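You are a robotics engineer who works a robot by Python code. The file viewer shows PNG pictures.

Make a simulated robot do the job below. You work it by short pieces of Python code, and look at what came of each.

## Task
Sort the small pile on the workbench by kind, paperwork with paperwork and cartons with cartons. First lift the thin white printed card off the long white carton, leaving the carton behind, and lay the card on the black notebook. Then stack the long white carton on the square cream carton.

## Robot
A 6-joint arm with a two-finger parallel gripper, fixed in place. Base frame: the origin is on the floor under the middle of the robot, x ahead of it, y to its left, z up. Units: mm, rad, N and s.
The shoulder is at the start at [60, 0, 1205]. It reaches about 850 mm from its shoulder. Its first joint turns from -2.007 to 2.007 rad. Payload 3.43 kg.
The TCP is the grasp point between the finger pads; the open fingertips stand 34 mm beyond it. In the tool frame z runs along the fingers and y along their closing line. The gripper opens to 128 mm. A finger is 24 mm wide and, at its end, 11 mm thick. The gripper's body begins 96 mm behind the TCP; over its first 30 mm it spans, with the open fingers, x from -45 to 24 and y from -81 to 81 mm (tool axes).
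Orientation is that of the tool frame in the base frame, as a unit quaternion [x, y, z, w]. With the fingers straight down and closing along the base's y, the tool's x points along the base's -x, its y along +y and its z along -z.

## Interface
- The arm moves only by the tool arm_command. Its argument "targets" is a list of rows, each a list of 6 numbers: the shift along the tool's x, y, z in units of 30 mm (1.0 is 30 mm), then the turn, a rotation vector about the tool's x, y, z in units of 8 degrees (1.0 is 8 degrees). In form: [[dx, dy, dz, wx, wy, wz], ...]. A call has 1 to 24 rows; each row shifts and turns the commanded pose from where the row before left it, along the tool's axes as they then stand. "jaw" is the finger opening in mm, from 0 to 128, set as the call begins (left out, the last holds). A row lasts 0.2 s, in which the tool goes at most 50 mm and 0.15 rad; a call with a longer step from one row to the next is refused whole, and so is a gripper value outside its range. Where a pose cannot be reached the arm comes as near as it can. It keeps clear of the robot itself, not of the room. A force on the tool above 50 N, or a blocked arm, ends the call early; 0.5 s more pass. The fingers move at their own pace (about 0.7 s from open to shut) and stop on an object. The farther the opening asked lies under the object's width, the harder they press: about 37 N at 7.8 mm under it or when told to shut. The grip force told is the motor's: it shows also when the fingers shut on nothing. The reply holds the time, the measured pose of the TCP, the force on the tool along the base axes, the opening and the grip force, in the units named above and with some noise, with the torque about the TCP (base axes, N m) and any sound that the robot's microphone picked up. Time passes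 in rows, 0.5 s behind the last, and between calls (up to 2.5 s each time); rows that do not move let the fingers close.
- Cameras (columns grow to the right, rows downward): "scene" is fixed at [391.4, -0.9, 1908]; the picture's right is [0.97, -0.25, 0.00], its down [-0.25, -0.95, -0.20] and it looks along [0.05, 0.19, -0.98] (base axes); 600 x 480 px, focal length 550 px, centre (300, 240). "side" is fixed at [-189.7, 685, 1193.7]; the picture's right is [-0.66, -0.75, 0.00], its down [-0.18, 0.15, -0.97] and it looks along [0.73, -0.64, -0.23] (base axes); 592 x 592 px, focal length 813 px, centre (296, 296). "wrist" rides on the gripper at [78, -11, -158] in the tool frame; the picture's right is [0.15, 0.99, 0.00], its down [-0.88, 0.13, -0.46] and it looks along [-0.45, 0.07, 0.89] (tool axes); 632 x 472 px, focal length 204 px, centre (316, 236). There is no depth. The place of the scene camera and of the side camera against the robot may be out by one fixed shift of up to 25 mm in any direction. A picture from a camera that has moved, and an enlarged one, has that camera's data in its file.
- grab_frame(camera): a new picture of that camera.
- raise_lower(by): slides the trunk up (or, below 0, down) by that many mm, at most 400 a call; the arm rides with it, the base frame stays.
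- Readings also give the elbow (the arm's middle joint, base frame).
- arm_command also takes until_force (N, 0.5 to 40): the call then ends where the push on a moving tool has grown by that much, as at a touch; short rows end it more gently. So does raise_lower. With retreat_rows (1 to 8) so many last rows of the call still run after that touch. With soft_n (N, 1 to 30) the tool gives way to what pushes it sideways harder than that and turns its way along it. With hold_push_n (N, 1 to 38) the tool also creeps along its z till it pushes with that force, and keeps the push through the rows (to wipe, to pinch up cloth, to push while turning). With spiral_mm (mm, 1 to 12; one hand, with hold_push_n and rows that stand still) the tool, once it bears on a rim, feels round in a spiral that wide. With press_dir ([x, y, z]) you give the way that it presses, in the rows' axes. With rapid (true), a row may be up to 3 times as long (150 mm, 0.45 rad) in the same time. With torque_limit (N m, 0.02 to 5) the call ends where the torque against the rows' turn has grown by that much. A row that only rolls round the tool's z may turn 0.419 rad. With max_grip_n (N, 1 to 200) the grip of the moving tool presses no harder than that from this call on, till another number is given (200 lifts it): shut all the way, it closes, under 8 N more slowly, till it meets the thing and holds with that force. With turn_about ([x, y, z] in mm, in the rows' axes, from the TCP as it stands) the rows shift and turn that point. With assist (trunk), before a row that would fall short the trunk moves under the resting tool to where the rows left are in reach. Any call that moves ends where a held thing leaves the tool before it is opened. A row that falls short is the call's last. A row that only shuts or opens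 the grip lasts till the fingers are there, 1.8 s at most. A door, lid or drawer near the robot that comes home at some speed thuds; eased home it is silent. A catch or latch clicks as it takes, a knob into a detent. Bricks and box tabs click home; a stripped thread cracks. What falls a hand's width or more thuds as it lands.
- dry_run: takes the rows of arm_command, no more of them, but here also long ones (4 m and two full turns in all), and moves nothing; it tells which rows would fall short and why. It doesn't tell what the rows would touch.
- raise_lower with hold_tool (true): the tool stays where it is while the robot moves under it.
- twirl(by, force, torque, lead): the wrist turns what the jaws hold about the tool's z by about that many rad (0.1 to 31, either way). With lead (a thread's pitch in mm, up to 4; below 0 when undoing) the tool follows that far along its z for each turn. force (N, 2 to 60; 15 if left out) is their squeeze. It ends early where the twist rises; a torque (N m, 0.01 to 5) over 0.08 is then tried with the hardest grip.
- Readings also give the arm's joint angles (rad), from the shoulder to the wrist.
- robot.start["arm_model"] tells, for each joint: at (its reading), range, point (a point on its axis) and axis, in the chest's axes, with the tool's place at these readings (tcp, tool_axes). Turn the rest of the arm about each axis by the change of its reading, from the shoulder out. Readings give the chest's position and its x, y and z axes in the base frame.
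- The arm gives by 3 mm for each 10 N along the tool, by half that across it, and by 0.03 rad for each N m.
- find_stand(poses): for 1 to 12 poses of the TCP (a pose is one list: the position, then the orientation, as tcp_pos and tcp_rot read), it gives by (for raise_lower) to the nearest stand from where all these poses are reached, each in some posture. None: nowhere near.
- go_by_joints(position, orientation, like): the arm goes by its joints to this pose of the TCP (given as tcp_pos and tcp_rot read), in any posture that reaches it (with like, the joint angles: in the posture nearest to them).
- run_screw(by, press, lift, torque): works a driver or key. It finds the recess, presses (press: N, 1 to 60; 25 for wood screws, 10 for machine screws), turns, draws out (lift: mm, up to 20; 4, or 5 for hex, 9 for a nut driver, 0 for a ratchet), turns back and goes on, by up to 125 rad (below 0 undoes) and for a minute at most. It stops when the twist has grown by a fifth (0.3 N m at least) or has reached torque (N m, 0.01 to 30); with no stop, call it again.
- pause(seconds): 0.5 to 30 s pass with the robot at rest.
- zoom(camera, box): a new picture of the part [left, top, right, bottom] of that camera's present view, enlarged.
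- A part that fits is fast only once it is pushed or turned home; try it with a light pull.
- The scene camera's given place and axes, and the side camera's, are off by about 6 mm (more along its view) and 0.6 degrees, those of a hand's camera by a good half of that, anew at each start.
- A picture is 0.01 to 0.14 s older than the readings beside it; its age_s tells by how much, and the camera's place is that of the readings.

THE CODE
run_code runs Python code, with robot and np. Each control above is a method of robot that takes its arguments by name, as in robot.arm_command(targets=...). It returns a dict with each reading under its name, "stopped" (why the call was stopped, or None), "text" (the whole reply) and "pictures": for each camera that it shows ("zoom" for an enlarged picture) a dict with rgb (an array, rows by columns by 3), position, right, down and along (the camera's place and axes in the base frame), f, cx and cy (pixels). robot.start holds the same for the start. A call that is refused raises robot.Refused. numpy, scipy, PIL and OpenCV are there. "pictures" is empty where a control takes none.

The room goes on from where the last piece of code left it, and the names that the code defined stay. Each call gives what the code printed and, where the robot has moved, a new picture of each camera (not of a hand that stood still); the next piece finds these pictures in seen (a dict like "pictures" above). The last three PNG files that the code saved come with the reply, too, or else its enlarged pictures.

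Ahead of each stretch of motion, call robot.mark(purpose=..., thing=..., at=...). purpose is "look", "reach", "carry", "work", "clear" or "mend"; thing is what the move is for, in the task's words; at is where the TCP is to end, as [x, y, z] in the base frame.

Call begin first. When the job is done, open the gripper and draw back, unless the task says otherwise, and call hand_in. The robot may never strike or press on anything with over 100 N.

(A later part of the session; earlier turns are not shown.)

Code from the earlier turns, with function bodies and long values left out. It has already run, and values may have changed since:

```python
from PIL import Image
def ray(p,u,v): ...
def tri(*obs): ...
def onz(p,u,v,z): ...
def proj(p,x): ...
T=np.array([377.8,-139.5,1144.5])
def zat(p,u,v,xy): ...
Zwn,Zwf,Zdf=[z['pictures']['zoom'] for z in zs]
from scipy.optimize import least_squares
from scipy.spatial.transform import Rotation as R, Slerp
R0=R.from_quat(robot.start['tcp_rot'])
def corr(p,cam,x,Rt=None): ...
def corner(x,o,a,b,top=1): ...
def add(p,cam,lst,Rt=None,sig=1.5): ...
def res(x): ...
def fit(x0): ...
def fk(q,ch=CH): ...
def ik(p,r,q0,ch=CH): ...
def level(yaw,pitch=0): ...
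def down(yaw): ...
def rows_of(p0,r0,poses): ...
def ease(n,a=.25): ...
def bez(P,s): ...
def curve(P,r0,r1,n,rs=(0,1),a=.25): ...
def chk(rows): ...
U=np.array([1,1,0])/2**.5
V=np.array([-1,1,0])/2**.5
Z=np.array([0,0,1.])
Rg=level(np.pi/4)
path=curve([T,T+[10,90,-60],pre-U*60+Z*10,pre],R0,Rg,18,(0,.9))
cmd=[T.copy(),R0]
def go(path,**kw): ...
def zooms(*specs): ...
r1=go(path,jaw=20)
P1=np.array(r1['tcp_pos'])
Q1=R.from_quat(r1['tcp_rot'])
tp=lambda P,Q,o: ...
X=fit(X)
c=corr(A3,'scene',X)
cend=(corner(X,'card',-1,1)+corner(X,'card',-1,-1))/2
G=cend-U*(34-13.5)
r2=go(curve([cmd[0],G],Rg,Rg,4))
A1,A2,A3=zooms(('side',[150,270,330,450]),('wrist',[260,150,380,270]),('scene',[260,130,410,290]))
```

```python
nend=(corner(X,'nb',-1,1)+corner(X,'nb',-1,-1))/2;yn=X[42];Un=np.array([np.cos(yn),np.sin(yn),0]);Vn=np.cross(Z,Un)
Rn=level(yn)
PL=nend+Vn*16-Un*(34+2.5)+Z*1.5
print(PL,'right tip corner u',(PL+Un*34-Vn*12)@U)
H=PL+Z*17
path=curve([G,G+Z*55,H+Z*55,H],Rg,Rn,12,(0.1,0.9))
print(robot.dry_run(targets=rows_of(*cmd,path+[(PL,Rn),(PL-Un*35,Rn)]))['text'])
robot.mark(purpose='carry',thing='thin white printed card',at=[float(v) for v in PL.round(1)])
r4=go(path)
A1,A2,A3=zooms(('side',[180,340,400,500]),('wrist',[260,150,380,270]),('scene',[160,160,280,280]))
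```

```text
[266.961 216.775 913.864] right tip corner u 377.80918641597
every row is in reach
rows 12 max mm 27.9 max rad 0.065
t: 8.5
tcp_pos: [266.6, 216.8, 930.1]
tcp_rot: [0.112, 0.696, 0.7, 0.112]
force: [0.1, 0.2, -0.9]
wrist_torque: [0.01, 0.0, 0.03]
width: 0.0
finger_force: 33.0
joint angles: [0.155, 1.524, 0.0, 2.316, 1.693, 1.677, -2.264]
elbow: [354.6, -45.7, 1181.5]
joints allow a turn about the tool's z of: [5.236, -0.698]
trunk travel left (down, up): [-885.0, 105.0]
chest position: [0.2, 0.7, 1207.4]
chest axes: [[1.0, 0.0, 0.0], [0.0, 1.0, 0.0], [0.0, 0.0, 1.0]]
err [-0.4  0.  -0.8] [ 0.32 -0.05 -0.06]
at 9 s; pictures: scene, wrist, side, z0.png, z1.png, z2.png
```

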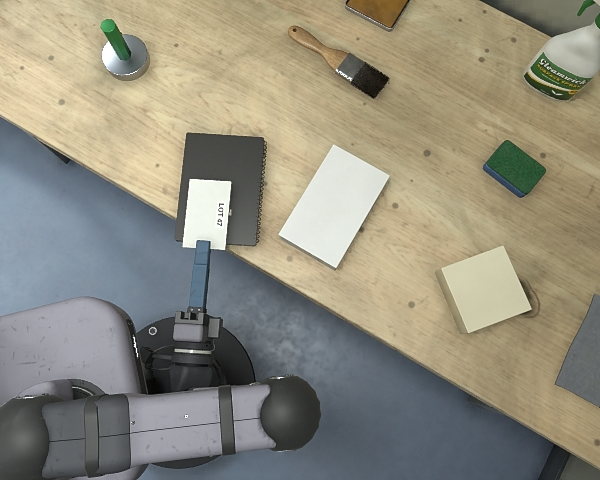

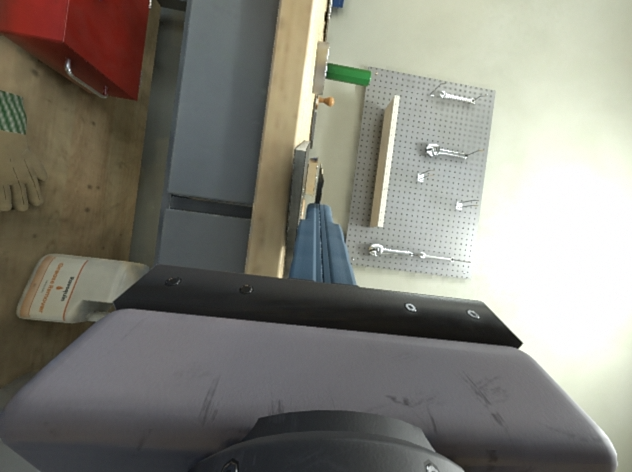

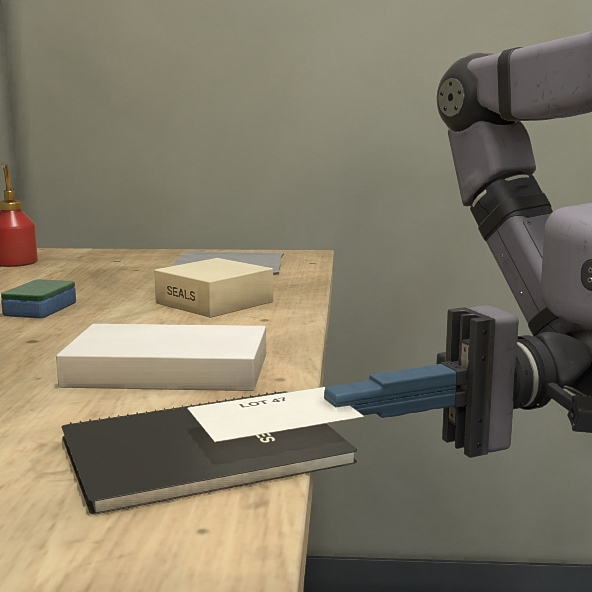

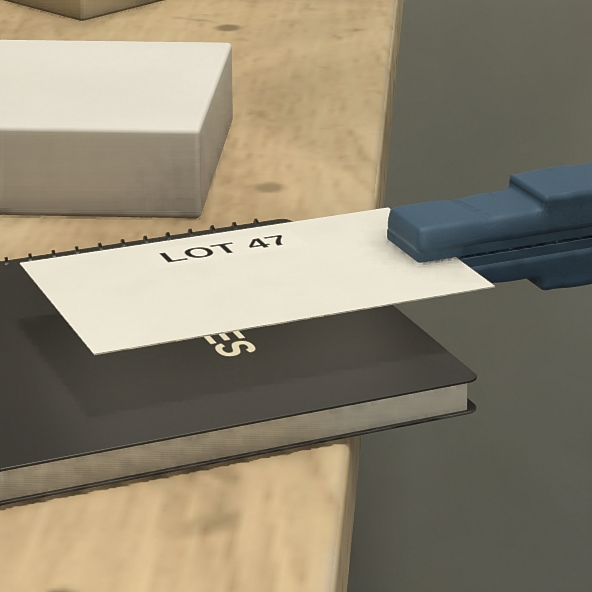

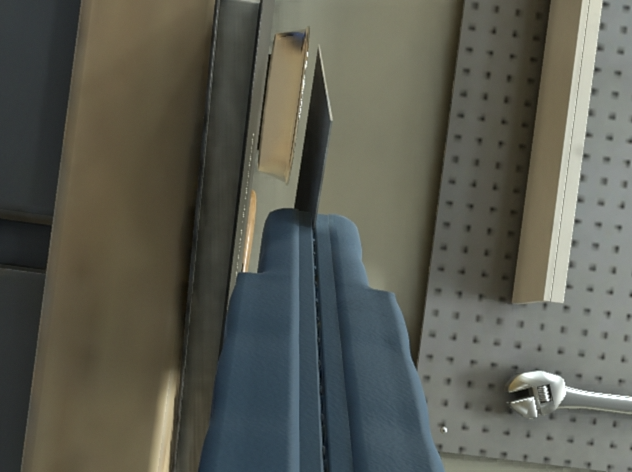

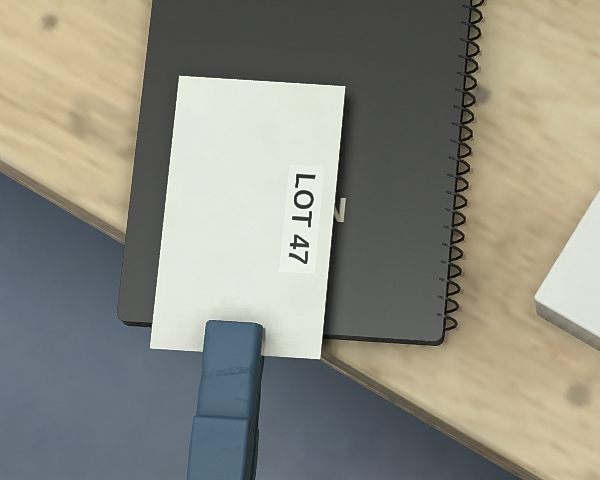

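```python
P4=np.array(r4['tcp_pos']);Q4=R.from_quat(r4['tcp_rot'])
c=corr(A3,'scene',X)
print('tip',[(onz(c,*uv,P4[2]+9)-nend)@Un for uv in[(208,320),(260,323)]],'by arm',(tp(P4,Q4,(0,0,34))-nend)@Un)
print('nb edge',[(onz(c,*uv,nend[2])-nend)@Un for uv in[(135,320),(340,334),(430,340)]])
print('card',[((onz(c,*uv,P4[2])-nend)@np.c_[Un,Vn]).round(1) for uv in[(150,348),(321,359),(345,86),(179,76)]])
d=corr(A1,'side',X)
for a,b in [((150,348),(495,287)),((345,86),(20,263)),((179,76),(94,354))]: print(tri((c,*a),(d,*b)))
w=corr(A2,'wrist',X,Q4)
import cv2
def overlay(p,pc,segs,name):
    im=np.ascontiguousarray(p['rgb']).copy()
    for a,b in segs:
        for s in np.linspace(0,1,25):
            u=proj(pc,a*(1-s)+b*s);cv2.circle(im,(int(round(u[0])),int(round(u[1]))),1,(255,0,0),-1)
    Image.fromarray(im).save(name)
def edges(o,tops=(1,)):
    cs=[(-1,1),(-1,-1),(1,-1),(1,1)]
    return [(corner(X,o,*cs[i],t),corner(X,o,*cs[(i+1)%4],t)) for i in range(4) for t in tops]
overlay(A2,w,edges('nb')+edges('nb',(0,))[:1],'o1.png')
```

```text
tip [np.float64(-1.845620916219379), np.float64(-1.7295340808897282)] by arm -2.5891342818106042
nb edge [np.float64(1.1760899900095068), np.float64(0.7171939482370191), np.float64(0.529982734553253)]
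card [array([-14.5,  54.2]), array([-14.6, -22.4]), array([112.8, -21.9]), array([112.7,  54.4])]
(array([237.7, 249.4, 931.1]), [0.0, 0.0])
(array([349.4, 346.1, 931.8]), [0.2, 0.2])
(array([277.2, 369.8, 931.9]), [0.0, 0.0])
at 9 s; pictures: o1.png
```

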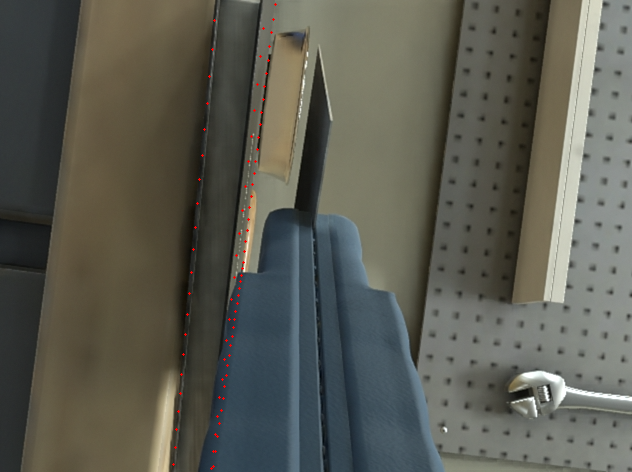

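```python
PL[2]=913.8
r5=go(curve([H,PL],Rn,Rn,4),until_force=3)
if r5['stopped'] is None:
    robot.mark(purpose='clear',thing='thin white printed card',at=[float(v) for v in PL.round(1)])
    r6=go([(PL,Rn)],jaw=18)
A1,A2,A3=zooms(('side',[180,340,400,500]),('wrist',[260,150,380,270]),('scene',[160,160,280,280]))
```

```text
rows 4 max mm 5.7 max rad 0.0
t: 9.7
tcp_pos: [265.2, 216.5, 914.1]
tcp_rot: [0.112, 0.696, 0.7, 0.112]
force: [-0.5, 0.0, 0.0]
wrist_torque: [0.02, 0.0, 0.0]
width: 0.0
finger_force: 32.8
joint angles: [0.169, 1.578, 0.0, 2.26, 1.682, 1.669, -2.262]
elbow: [352.4, -47.4, 1170.3]
joints allow a turn about the tool's z of: [5.236, -0.698]
trunk travel left (down, up): [-885.0, 105.0]
chest position: [0.2, 0.8, 1207.4]
chest axes: [[1.0, 0.0, 0.0], [0.0, 1.0, -0.0001], [0.0, 0.0001, 1.0]]
err [-1.8 -0.3  0.3] [ 0.32 -0.05 -0.06]
rows 1 max mm 0.0 max rad 0.0
t: 10.3
tcp_pos: [265.2, 216.4, 914.2]
tcp_rot: [0.112, 0.696, 0.7, 0.112]
force: [0.3, 0.1, -0.2]
mean force: [0.04, 0.27, 0.26]
wrist_torque: [0.0, -0.01, -0.01]
width: 17.9
finger_force: 0.1
joint angles: [0.169, 1.578, 0.0, 2.26, 1.682, 1.667, -2.262]
elbow: [351.8, -49.3, 1169.4]
joints allow a turn about the tool's z of: [5.236, -0.698]
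trunk travel left (down, up): [-885.0, 105.0]
chest position: [0.2, 0.7, 1207.4]
chest axes: [[1.0, 0.0, 0.0], [0.0, 1.0, 0.0], [0.0, 0.0, 1.0]]
err [-1.8 -0.4  0.4] [ 0.32 -0.05 -0.06]
at 10 s; pictures: scene, wrist, side, z0.png, z1.png, z2.png
```

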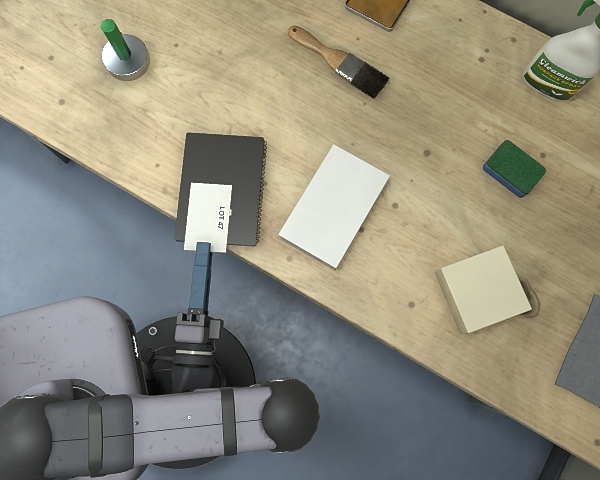

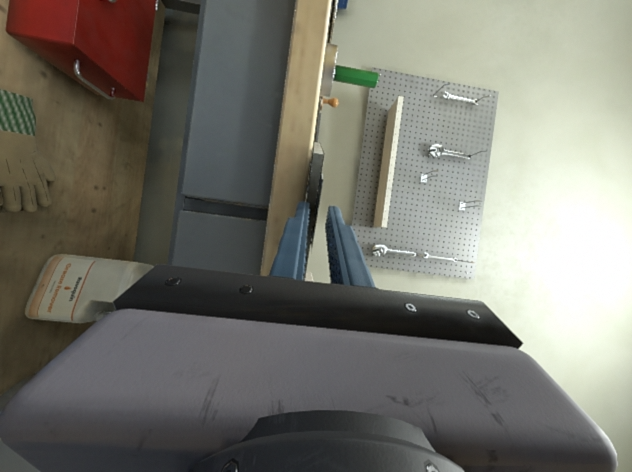

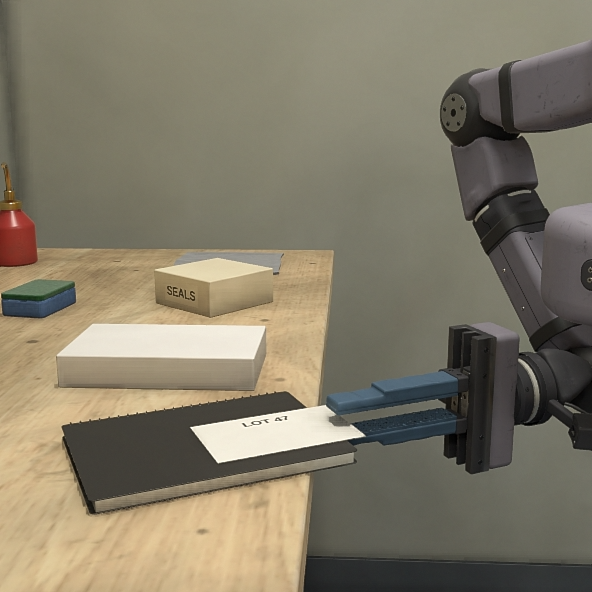

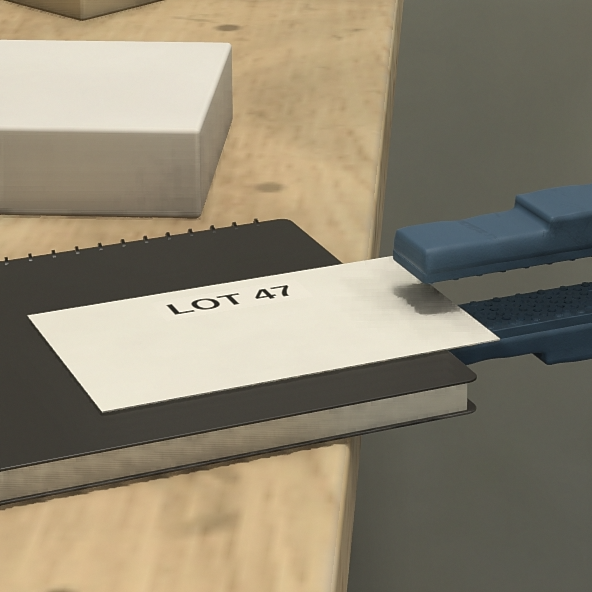

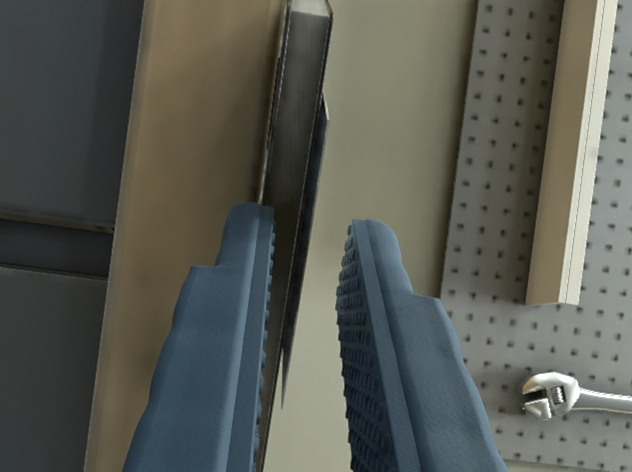

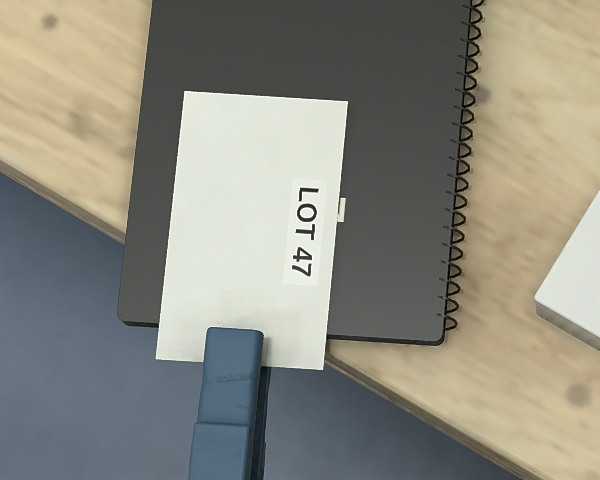

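```python
def lean(yaw,th):
    u=np.array([np.cos(yaw),np.sin(yaw),0]);z=u*np.sin(th)-Z*np.cos(th);y=np.cross(Z,u)
    return R.from_matrix(np.c_[np.cross(y,z),y,z])
th=np.radians(30);yc=X[24];Rc=lean(yc,th);Uc=np.array([np.cos(yc),np.sin(yc),0])
GC=np.array([X[22],X[23],940.5])-Uc*10
PC=GC-Rc.apply([0,0,52])
yd=X[36];Rd=lean(yd,th);Ud=np.array([np.cos(yd),np.sin(yd),0])
DC=np.array([X[34],X[35],940.5+X[39]])-Ud*10
def handpts(w):
    P=[]
    for s in(1,-1):
        for z in np.linspace(34,-96,14):
            for x in(-12,12):
                for y in(0,11.5 if z>-7 else 17): P.append((x,s*(w/2+y),z))
    for x in(-45,24):
        for y in np.linspace(-81,81,7):
            for z in(-96,-126,-160): P.append((x,y,z))
    for x in(55,105):
        for y in(-35,15):
            for z in(-140,-190): P.append((x,y,z))
    return np.array(P,float)
cardc=nend+Un*47.5+Vn*17.5
BOX={'bench':(U*(385+400)+Z*801,np.pi/4,(400,1500,100)),'nb':(np.r_[X[40:42],907],yn,(105,80,6)),'card':(cardc,yn,(64,38,1)),'carton':(np.r_[X[22:24],918.2],yc,(100,59.6,17)),'cream':(np.r_[X[34:36],925.5],yd,(60,60,24.5))}
def clear(p,r,w):
    P=p+r.apply(handpts(w));o={}
    for k,(c,y,h) in BOX.items():
        d=abs(R.from_euler('z',-y).apply(P-c))-h;o[k]=int((np.linalg.norm(np.maximum(d,0),axis=1)+np.minimum(d.max(1),0)).min())
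    return o
def arcpath(P,r0,r1,n,rs=(0,1),a=.25):
    ss=np.linspace(0,1,400);B=np.array([bez(P,s) for s in ss]);L=np.r_[0,np.cumsum(np.linalg.norm(np.diff(B,axis=0),axis=1))];L/=L[-1]
    sl=Slerp([0,1],R.concatenate([r0,r1]));E=np.r_[0,ease(200,.2)]
    return [(bez(P,np.interp(s,L,ss)),sl(float(np.clip(np.interp(((i+1)/n-rs[0])/(rs[1]-rs[0]),np.linspace(0,1,201),E),0,1)))) for i,s in enumerate(ease(n,a))]
path=arcpath([PL,PL-Un*110,PL-Un*70+Z*120+[40,0,0],PC+[-90,-40,90],PC-Rc.apply([0,0,50]),PC],Rn,Rc,22,(.25,1),a=.2)
chk(rows_of(*cmd,path))
q=np.array(r6['joint angles'])
for i,(p,r) in enumerate(path+[(GC,Rc),(GC+Z*80,Rc),(DC+Z*30,Rd),(DC,Rd)]):
    q=ik(p,r,q);print(p.round(0),q.round(2),clear(p,r,min(128,18+40*(i+2))))
print(robot.dry_run(targets=rows_of(*cmd,path))['text'])
```

```text
rows 22 max mm 20.8 max rad 0.125
[266. 215. 914.] [ 0.19  1.58 -0.    2.25  1.67  1.65 -2.26] {'bench': 9, 'nb': 36, 'card': 46, 'carton': 123, 'cream': 388}
[264. 208. 914.] [ 0.25  1.58 -0.    2.26  1.63  1.62 -2.26] {'bench': 15, 'nb': 52, 'card': 61, 'carton': 129, 'cream': 390}
[261. 196. 916.] [ 0.34  1.57 -0.    2.26  1.56  1.56 -2.27] {'bench': 25, 'nb': 54, 'card': 59, 'carton': 132, 'cream': 393}
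[258. 181. 922.] [ 0.45  1.55 -0.    2.28  1.47  1.49 -2.25] {'bench': 38, 'nb': 58, 'card': 58, 'carton': 135, 'cream': 396}
[260. 166. 935.] [ 0.54  1.49  0.    2.31  1.39  1.43 -2.21] {'bench': 48, 'nb': 60, 'card': 54, 'carton': 133, 'cream': 396}
[268. 157. 952.] [ 0.56  1.41  0.    2.35  1.37  1.43 -2.17] {'bench': 48, 'nb': 60, 'card': 48, 'carton': 125, 'cream': 388}
[279. 155. 969.] [ 0.53  1.3   0.    2.39  1.39  1.43 -2.14] {'bench': 43, 'nb': 58, 'card': 43, 'carton': 115, 'cream': 374}
[293. 156. 984.] [ 0.48  1.17 -0.    2.44  1.43  1.41 -2.11] {'bench': 34, 'nb': 56, 'card': 41, 'carton': 101, 'cream': 356}
[309. 159. 998.] [ 0.42  1.02 -0.    2.47  1.48  1.37 -2.08] {'bench': 30, 'nb': 55, 'card': 45, 'carton': 87, 'cream': 334}
[ 326.  163. 1009.] [ 0.34  0.86  0.    2.49  1.53  1.31 -2.03] {'bench': 33, 'nb': 54, 'card': 57, 'carton': 73, 'cream': 311}
[ 343.  169. 1019.] [ 0.27  0.73  0.    2.49  1.57  1.24 -1.98] {'bench': 36, 'nb': 55, 'card': 74, 'carton': 60, 'cream': 289}
[ 362.  175. 1026.] [ 0.19  0.61  0.    2.47  1.59  1.14 -1.92] {'bench': 43, 'nb': 60, 'card': 94, 'carton': 47, 'cream': 270}
[ 381.  181. 1031.] [ 0.12  0.53  0.    2.43  1.59  1.04 -1.86] {'bench': 51, 'nb': 73, 'card': 114, 'carton': 38, 'cream': 252}
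[ 400.  188. 1034.] [ 0.04  0.47  0.    2.38  1.58  0.94 -1.81] {'bench': 56, 'nb': 88, 'card': 136, 'carton': 34, 'cream': 230}
[ 420.  195. 1034.] [-0.03  0.44  0.    2.32  1.55  0.82 -1.77] {'bench': 60, 'nb': 105, 'card': 144, 'carton': 27, 'cream': 209}
[ 439.  203. 1030.] [-0.1   0.43  0.    2.25  1.51  0.71 -1.73] {'bench': 62, 'nb': 119, 'card': 141, 'carton': 28, 'cream': 189}
[ 457.  210. 1024.] [-0.17  0.45  0.    2.18  1.46  0.6  -1.7 ] {'bench': 61, 'nb': 107, 'card': 134, 'carton': 27, 'cream': 172}
[ 474.  217. 1013.] [-0.23  0.48  0.    2.12  1.41  0.48 -1.68] {'bench': 58, 'nb': 93, 'card': 128, 'carton': 24, 'cream': 157}
[ 485.  223. 1002.] [-0.3   0.5   0.    2.08  1.36  0.37 -1.65] {'bench': 54, 'nb': 79, 'card': 122, 'carton': 22, 'cream': 147}
[491. 227. 993.] [-0.35  0.53  0.    2.06  1.31  0.28 -1.63] {'bench': 51, 'nb': 70, 'card': 119, 'carton': 18, 'cream': 143}
[494. 229. 988.] [-0.38  0.54  0.    2.04  1.27  0.22 -1.61] {'bench': 49, 'nb': 65, 'card': 118, 'carton': 16, 'cream': 141}
[495. 230. 986.] [-0.39  0.55  0.    2.04  1.26  0.2  -1.6 ] {'bench': 49, 'nb': 64, 'card': 117, 'carton': 15, 'cream': 141}
[514. 248. 940.] [-0.41  0.72  0.    1.92  1.55  0.18 -1.87] {'bench': 4, 'nb': 59, 'card': 113, 'carton': 4, 'cream': 135}
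[ 514.  248. 1020.] [-0.41  0.52  0.    1.93  0.75  0.27 -1.06] {'bench': 84, 'nb': 96, 'card': 143, 'carton': 50, 'cream': 145}
[ 723.   41. 1019.] [-0.05  0.93  0.    1.17  0.04  0.52 -0.07] {'bench': 82, 'nb': 315, 'card': 358, 'carton': 184, 'cream': 34}
[723.  41. 989.] [-0.05  0.98  0.    1.17  0.05  0.47 -0.08] {'bench': 52, 'nb': 300, 'card': 344, 'carton': 171, 'cream': 5}
every row is in reach
at 10 s; pictures: scene, wrist, side
```

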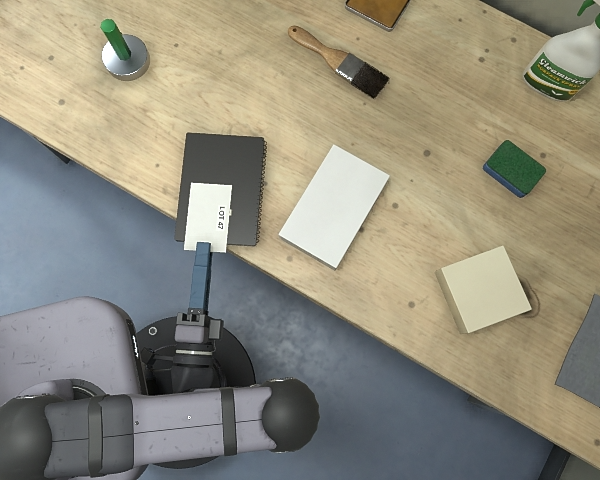

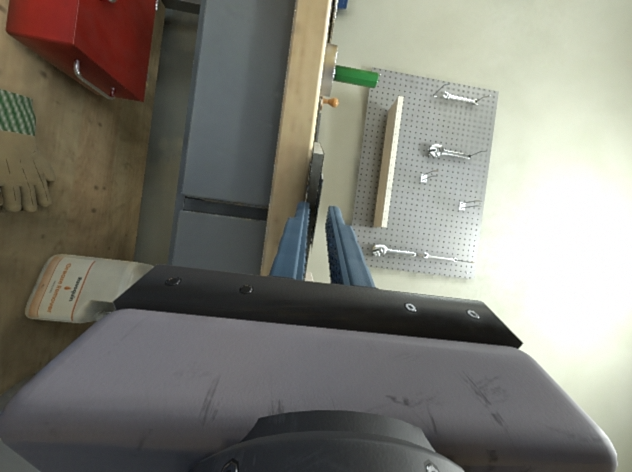

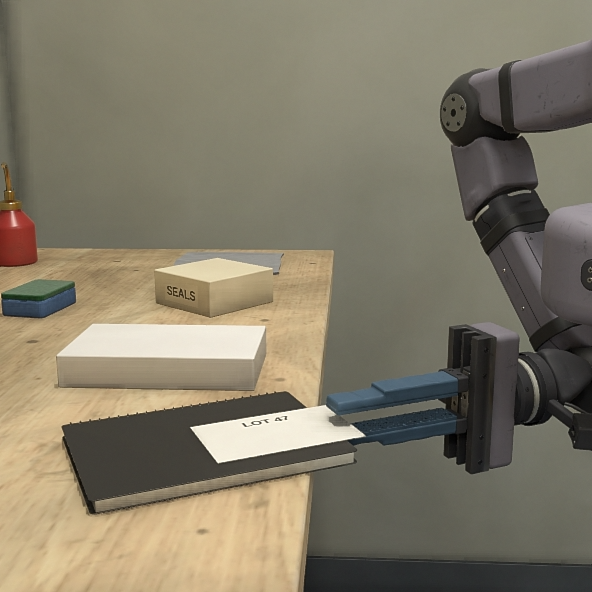

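```python
Q6=R.from_quat(r6['tcp_rot'])
w=corr(seen['wrist'],'wrist',X,Q6)
p,e=tri((w,185,196),(corr(Zwn,'wrist',X,R0),143,188));print(p,e,p@U)
print(robot.dry_run(targets=rows_of(*cmd,path[1::2]+[(GC,Rc),(GC+Z*80,Rc),(DC+Z*30,Rd),(DC,Rd),(DC-Rd.apply([0,0,110]),Rd)]))['text'])
```

```text
[318.  301.7 747.9] [0.1, 0.1] 438.19407230130344
every row is in reach
at 10 s; pictures: scene, wrist, side
```

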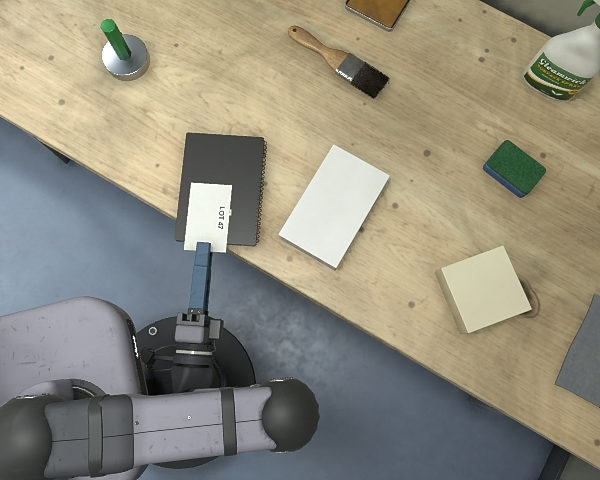

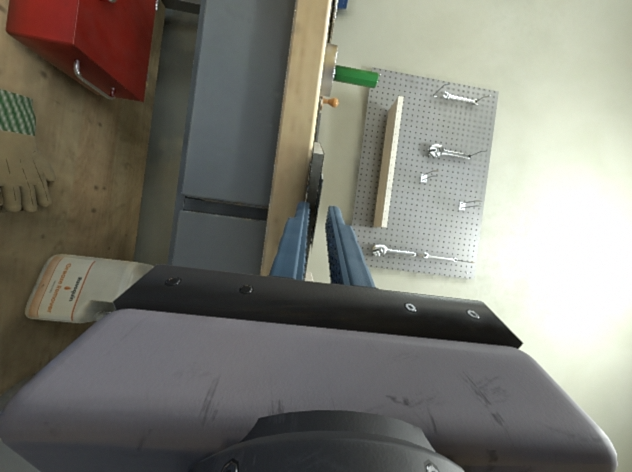

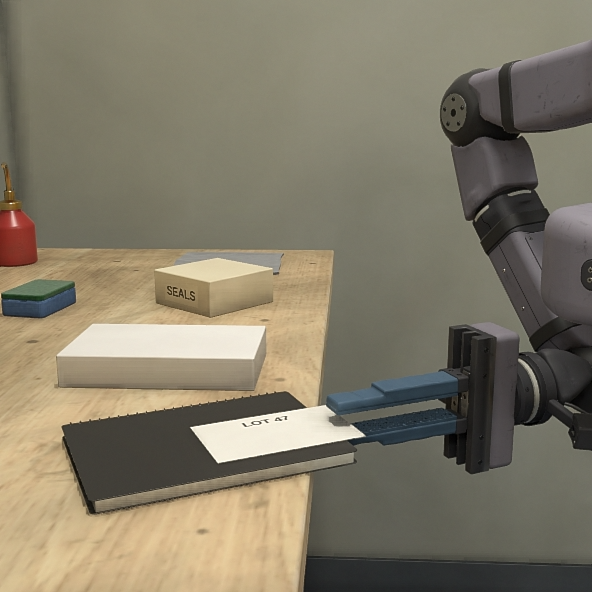

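```python
robot.mark(purpose='reach',thing='long white carton',at=[float(v) for v in GC.round(1)])
r7=go(path,jaw=128)
A1,A2,A3=zooms(('side',[60,230,280,450]),('wrist',[210,130,430,300]),('scene',[260,130,410,290]))
P7=np.array(r7['tcp_pos']);Q7=R.from_quat(r7['tcp_rot'])
overlay(A2,corr(A2,'wrist',X,Q7),edges('carton'),'z1.png')
```

```text
rows 22 max mm 20.8 max rad 0.125
t: 15.0
tcp_pos: [496.0, 230.1, 984.4]
tcp_rot: [-0.37, 0.892, 0.102, 0.24]
force: [0.1, -0.1, -0.2]
wrist_torque: [-0.03, -0.01, 0.02]
width: 127.9
finger_force: 0.1
joint angles: [-0.384, 0.548, 0.0, 2.035, 1.243, 0.213, -1.587]
elbow: [230.5, 68.2, 1444.0]
joints allow a turn about the tool's z of: [4.538, -1.396]
trunk travel left (down, up): [-885.0, 105.0]
chest position: [0.2, 0.8, 1207.4]
chest axes: [[1.0, 0.0, 0.0], [0.0, 1.0, -0.0001], [0.0, 0.0001, 1.0]]
err [ 0.6  0.  -1.1] [0.33 0.02 0.2 ]
at 15 s; pictures: scene, wrist, side, z0.png, z2.png, z1.png
```

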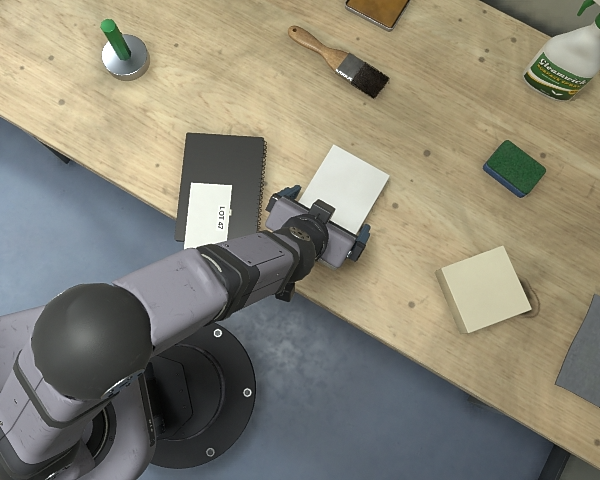

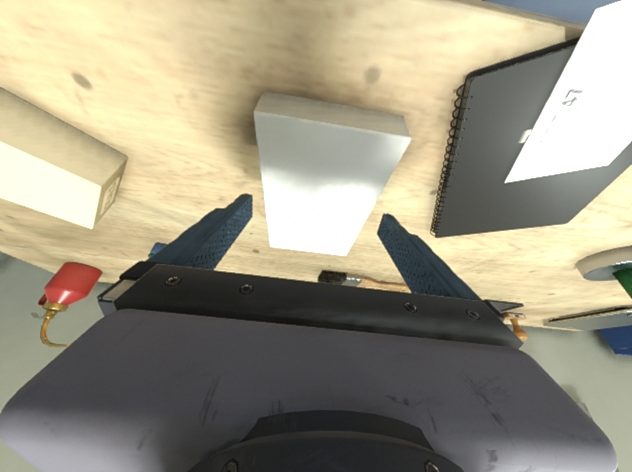

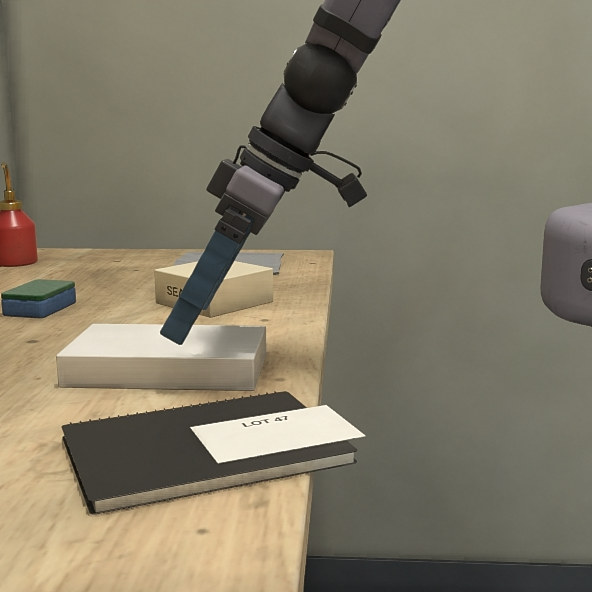

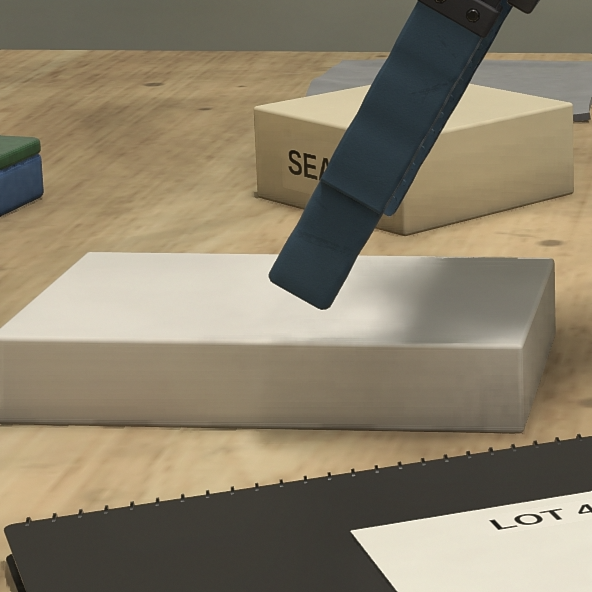

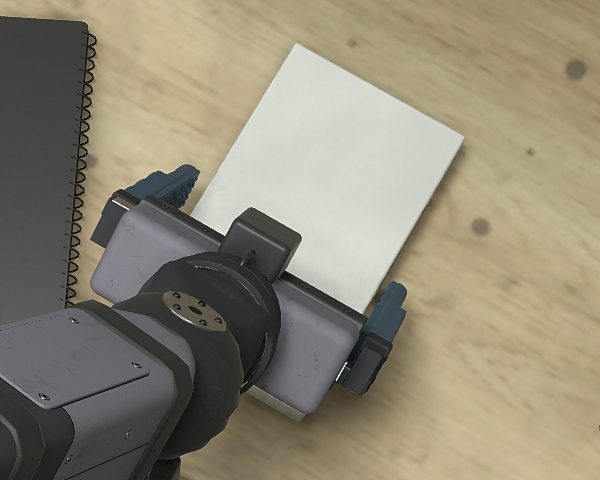

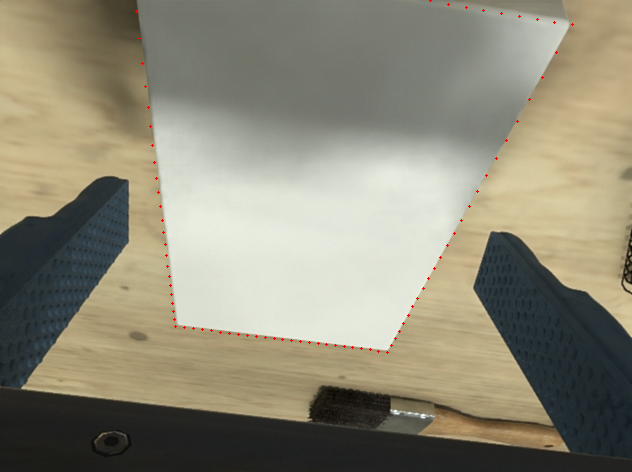

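```python
r8=go(curve([PC,GC],Rc,Rc,6),until_force=6)
if r8['stopped'] is None:
    r9=go([(GC,Rc)],jaw=0,max_grip_n=22)
A1,A2=zooms(('side',[60,230,280,450]),('wrist',[190,90,450,300]))
```

```text
rows 6 max mm 11.1 max rad 0.0
t: 17.5
tcp_pos: [513.1, 251.0, 941.4]
tcp_rot: [-0.37, 0.892, 0.102, 0.239]
force: [0.8, -1.2, 0.6]
wrist_torque: [0.01, 0.0, -0.03]
width: 127.9
finger_force: 0.0
joint angles: [-0.414, 0.717, 0.0, 1.922, 1.52, 0.188, -1.843]
elbow: [263.5, 89.1, 1406.0]
joints allow a turn about the tool's z of: [4.887, -1.222]
trunk travel left (down, up): [-885.0, 105.0]
chest position: [0.3, 0.7, 1207.4]
chest axes: [[1.0, 0.0, -0.0001], [0.0, 1.0, 0.0], [0.0001, 0.0, 1.0]]
err [-0.7  2.6  0.9] [0.29 0.12 0.21]
rows 1 max mm 0.0 max rad 0.0
t: 18.8
tcp_pos: [513.0, 251.4, 941.8]
tcp_rot: [-0.37, 0.892, 0.099, 0.239]
force: [0.0, -0.1, 0.3]
mean force: [0.07, -0.22, 0.56]
wrist_torque: [0.09, -0.05, -0.07]
width: 117.6
finger_force: 21.5
joint angles: [-0.419, 0.716, 0.0, 1.922, 1.508, 0.18, -1.829]
elbow: [261.7, 89.5, 1406.5]
joints allow a turn about the tool's z of: [4.887, -1.222]
trunk travel left (down, up): [-885.0, 105.0]
chest position: [0.3, 0.7, 1207.4]
chest axes: [[1.0, 0.0, -0.0001], [0.0, 1.0, 0.0], [0.0001, 0.0, 1.0]]
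err [-0.8  3.   1.3] [-0.01 -0.    0.12]
at 19 s; pictures: scene, wrist, side, z0.png, z1.png
```

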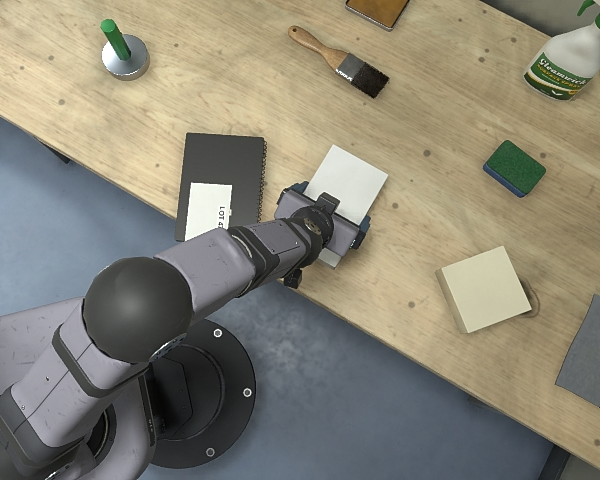

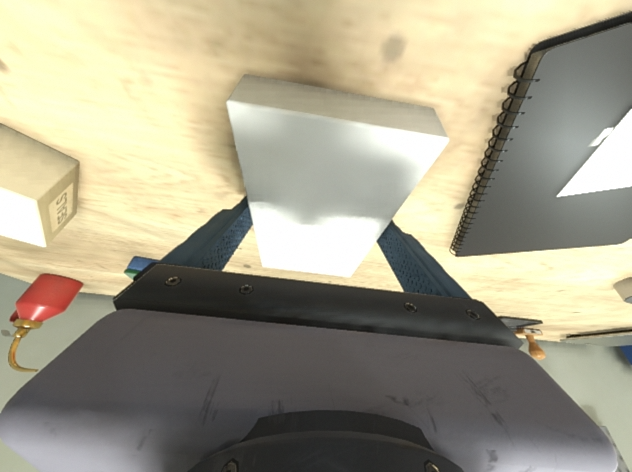

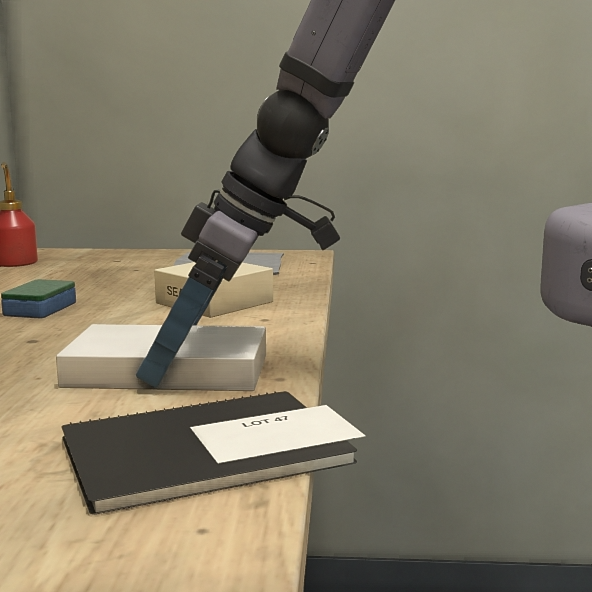

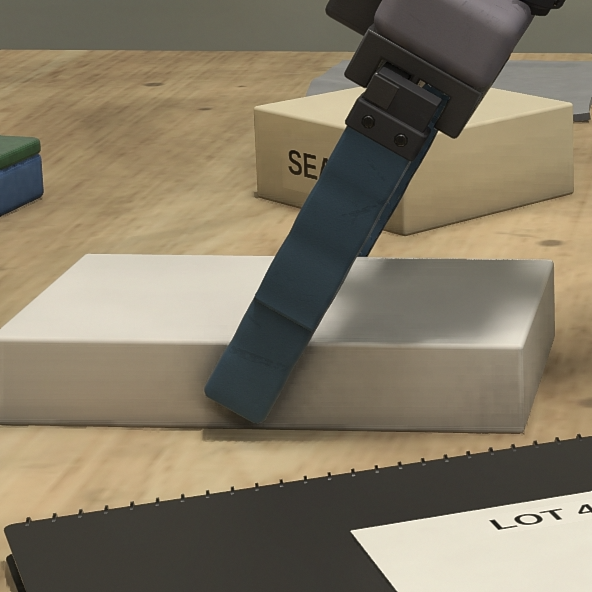

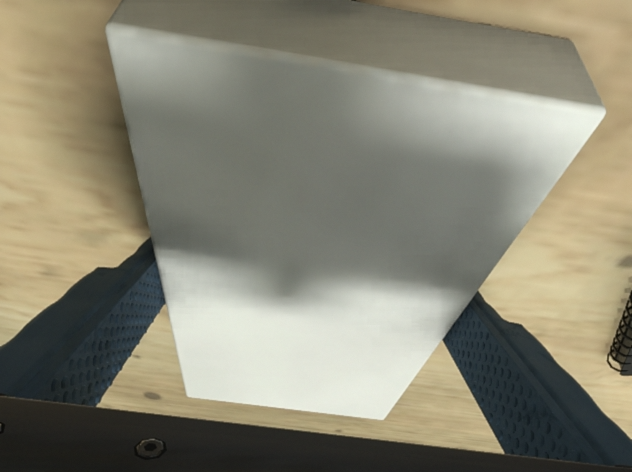

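```python
DC=np.array([X[34],X[35],941.8+X[39]])-Ud*8.4
HD=DC+Z*18
path=arcpath([GC,GC+Z*130,HD+Z*55,HD],Rc,Rd,18,(.15,.9),a=.3)
cp=np.array([[a*100+8.4,b*60,-40.6] for a in np.linspace(-1,1,11) for b in np.linspace(-1,1,7)])
c_,y_,h_=BOX['cream'];cl=[]
q=np.array(r9['joint angles']);qs=[]
for p,r in path:
    P=p+(r*lean(0,th).inv()).apply(cp);d=abs(R.from_euler('z',-y_).apply(P-c_))-h_;cl.append(np.linalg.norm(np.maximum(d,0),axis=1).min());q=ik(p,r,q);qs.append(q)
print(np.round(cl),abs(np.diff(qs,axis=0)).max(0))
assert min(cl)>15
robot.mark(purpose='carry',thing='long white carton',at=[float(v) for v in DC.round(1)])
r10=go(path)
A1,A2,A3=zooms(('side',[110,150,310,350]),('wrist',[190,60,450,300]),('scene',[400,205,570,365]))
```

```text
[156. 156. 153. 145. 130. 109.  87.  68.  56.  54.  55.  54.  50.  44.  36.  28.  21.  18.] [0.037 0.06  0.    0.096 0.21  0.031 0.233]
rows 18 max mm 28.4 max rad 0.064
t: 21.2
tcp_pos: [579.0, 185.7, 1030.4]
tcp_rot: [-0.263, 0.929, 0.073, 0.249]
force: [0.7, 0.9, 0.3]
wrist_torque: [-0.01, 0.01, 0.01]
width: 90.5
finger_force: 0.4
joint angles: [-0.279, 0.569, 0.0, 1.782, 0.466, 0.314, -0.681]
elbow: [240.7, 50.6, 1437.6]
joints allow a turn about the tool's z of: [3.665, -2.269]
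trunk travel left (down, up): [-885.0, 105.0]
chest position: [0.2, 0.7, 1207.4]
chest axes: [[1.0, 0.0, 0.0], [0.0, 1.0, 0.0], [0.0, 0.0, 1.0]]
stopped in row 8: the held thing left the tool; the commanded pose is now the measured one
err [-145.2  144.3   21.8] [ 0.28  0.   26.29]
at 22 s; pictures: scene, wrist, side, z0.png, z1.png, z2.png
```

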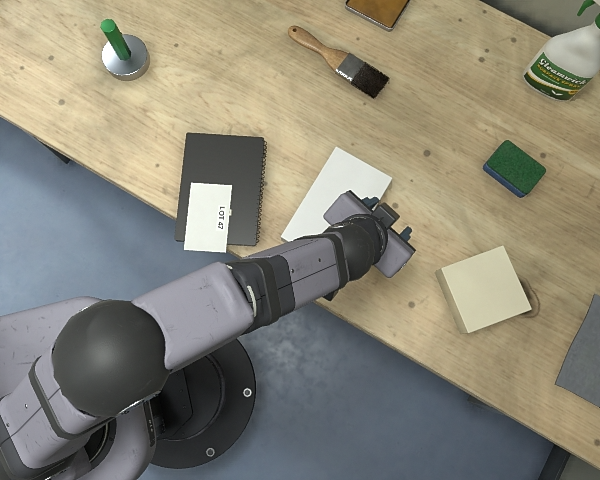

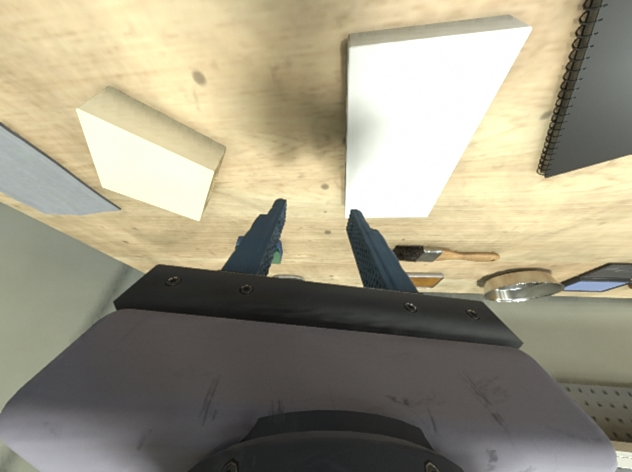

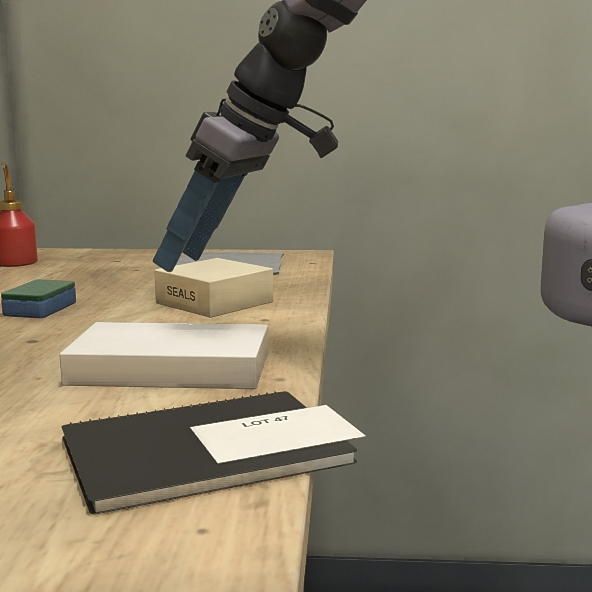

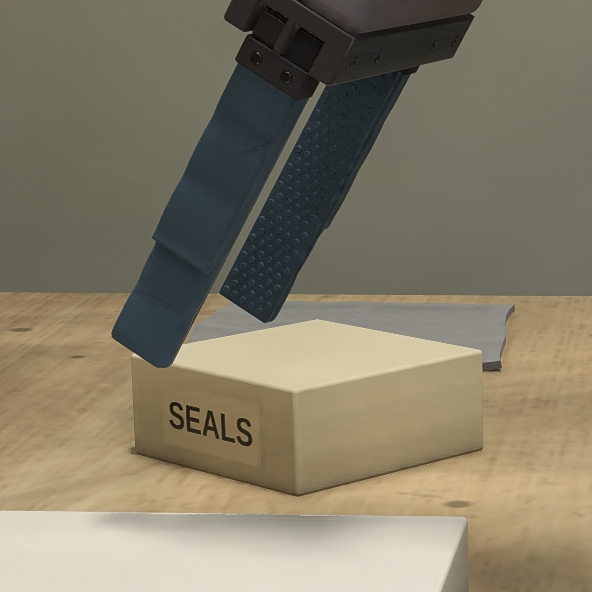

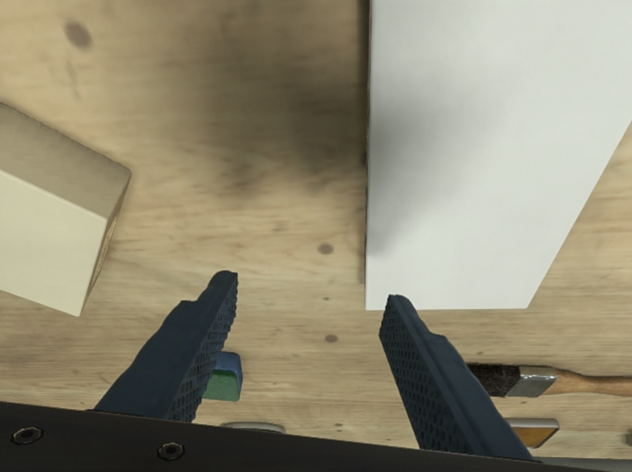

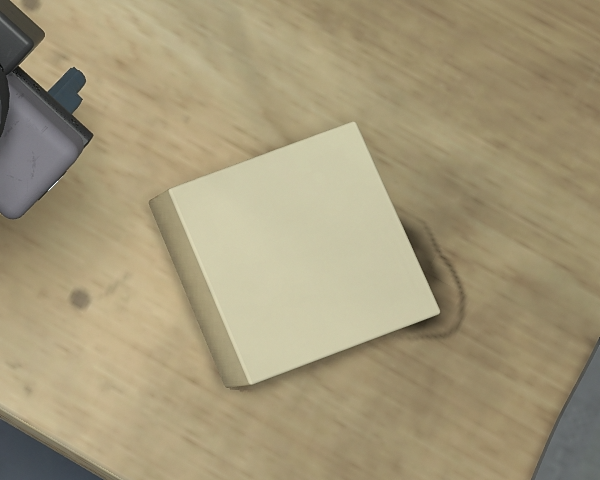

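```python
P10=np.array(r10['tcp_pos']);Q10=R.from_quat(r10['tcp_rot'])
A1,A2,A3=zooms(('side',[50,250,280,480]),('wrist',[290,0,590,230]),('scene',[260,130,410,290]))
print({k:v for k,v in r10.items() if k not in('text','pictures')})
```

```text
{'stopped': 'stopped in row 8: the held thing left the tool; the commanded pose is now the measured one', 't': 21.2, 'tcp_pos': [579.0, 185.7, 1030.4], 'tcp_rot': [-0.263, 0.929, 0.073, 0.249], 'force': [0.7, 0.9, 0.3], 'wrist_torque': [-0.01, 0.01, 0.01], 'width': 90.5, 'finger_force': 0.4, 'joint angles': [-0.279, 0.569, 0.0, 1.782, 0.466, 0.314, -0.681], 'elbow': [240.7, 50.6, 1437.6], "joints allow a turn about the tool's z of": [3.665, -2.269], 'trunk travel left (down, up)': [-885.0, 105.0], 'chest position': [0.2, 0.7, 1207.4], 'chest axes': [[1.0, 0.0, 0.0], [0.0, 1.0, 0.0], [0.0, 0.0, 1.0]], 'stopped in row 8': 'the held thing left the tool; the commanded pose is now the measured one'}
at 24 s; pictures: z0.png, z1.png, z2.png
```

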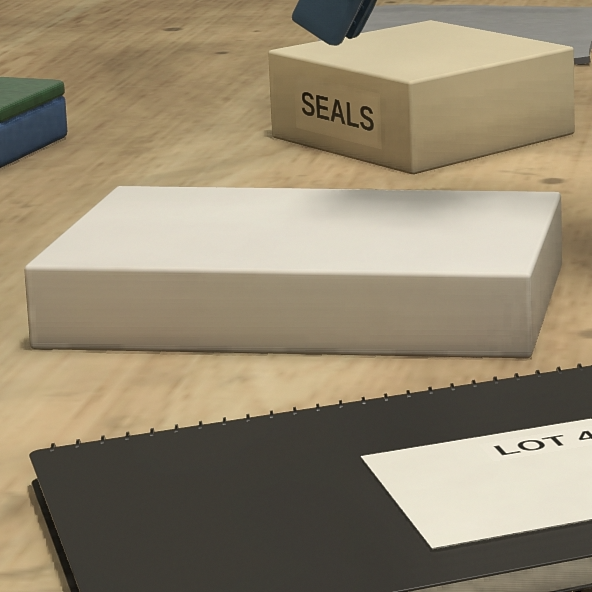

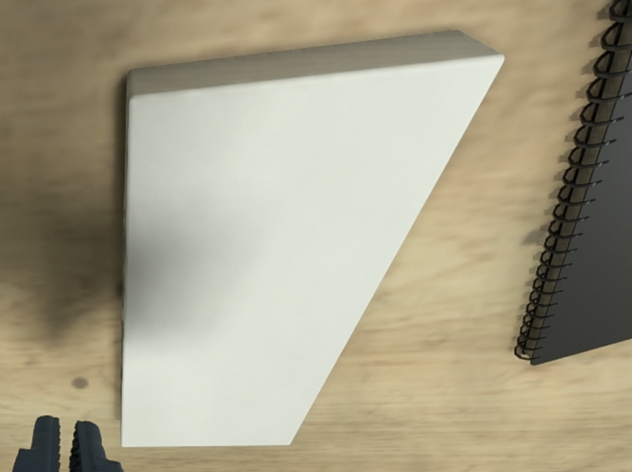

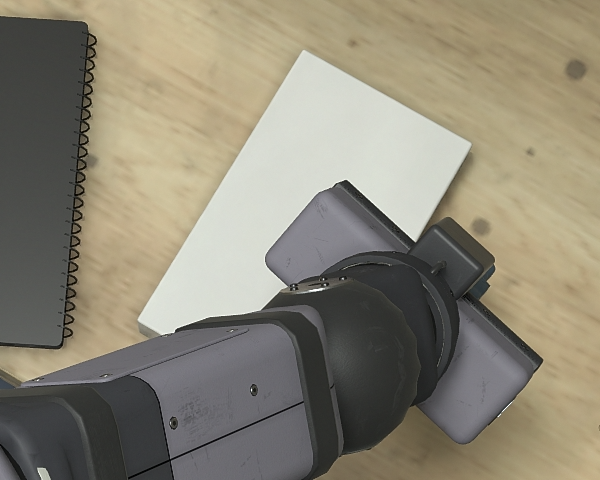

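```python
ob=[(corr(A3,'scene',X),(1,1),(304,49)),(corr(A3,'scene',X),(1,-1),(472,144)),(corr(A3,'scene',X),(-1,1),(137,321)),
(corr(A1,'side',X),(1,1),(24,268)),(corr(A1,'side',X),(1,-1),(118,186)),(corr(A1,'side',X),(-1,-1),(561,191)),(corr(A1,'side',X),(-1,1),(531,276)),
(corr(A2,'wrist',X,Q10),(-1,-1),(129,97)),(corr(A2,'wrist',X,Q10),(-1,1),(507,54)),(corr(A2,'wrist',X,Q10),(1,1),(291,445)),(corr(A2,'wrist',X,Q10),(1,-1),(121,447))]
def f(v):
    x=X.copy();x[22:25]=v;return np.concatenate([proj(p,corner(x,'carton',*c))-uv for p,c,uv in ob])
s=least_squares(f,X[22:25],x_scale='jac');print(s.x,np.degrees(s.x[2]),s.fun.round(1))
X[22:25]=s.x;yc=X[24];Rc=lean(yc,th);Uc=np.array([np.cos(yc),np.sin(yc),0]);Vc=np.cross(Z,Uc)
BOX['carton']=(np.r_[X[22:24],918.2],yc,(100,59.6,17))
GC=np.array([X[22],X[23],938.5])-Uc*9.5
PC=GC-Rc.apply([0,0,48])
path=arcpath([cmd[0],PC-Rc.apply([0,0,55]),PC],cmd[1],Rc,10,(0,.85),a=.35)
cl=[clear(p,r,min(128,30*(i+1)))['carton'] for i,(p,r) in enumerate(path)];print(cl)
assert min(cl)>=8 and abs(s.fun).max()<6
robot.mark(purpose='mend',thing='long white carton',at=[float(v) for v in GC.round(1)])
r11=go(path,jaw=128,max_grip_n=200)
P11=np.array(r11['tcp_pos']);Q11=R.from_quat(r11['tcp_rot'])
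print('lateral',(tp(P11,Q11,(0,0,34))-GC)@Vc)
A2,=zooms(('wrist',[190,70,450,290]))
overlay(A2,corr(A2,'wrist',X,Q11),edges('carton'),'z0.png')
```

```text
[523.627 250.461   0.783] 44.87030385772521 [-1.3  0.   0.2 -0.7 -0.9  0.3  0.2 -0.8 -0.9  0.3  1.1  0.8  0.6 -1.3 -0.9  0.4  1.4  0.6 -1.9  0.9 -0.8  1.1]
[59, 59, 58, 56, 51, 43, 30, 19, 12, 10]
rows 10 max mm 18.4 max rad 0.034
t: 26.4
tcp_pos: [499.0, 226.6, 981.0]
tcp_rot: [-0.37, 0.893, 0.098, 0.239]
force: [0.5, -0.3, 0.4]
wrist_torque: [0.02, 0.0, 0.01]
width: 128.0
finger_force: 0.0
joint angles: [-0.377, 0.562, 0.0, 2.028, 1.248, 0.208, -1.6]
elbow: [236.0, 70.4, 1435.8]
joints allow a turn about the tool's z of: [4.712, -1.396]
trunk travel left (down, up): [-885.0, 105.0]
chest position: [0.1, 0.7, 1207.4]
chest axes: [[1.0, 0.0, 0.0001], [0.0, 1.0, 0.0], [-0.0001, 0.0, 1.0]]
err [-0.9 -0.2  0.9] [-0.13 -0.02  0.11]
lateral 0.44380035197204654
at 26 s; pictures: scene, wrist, side, z0.png
```

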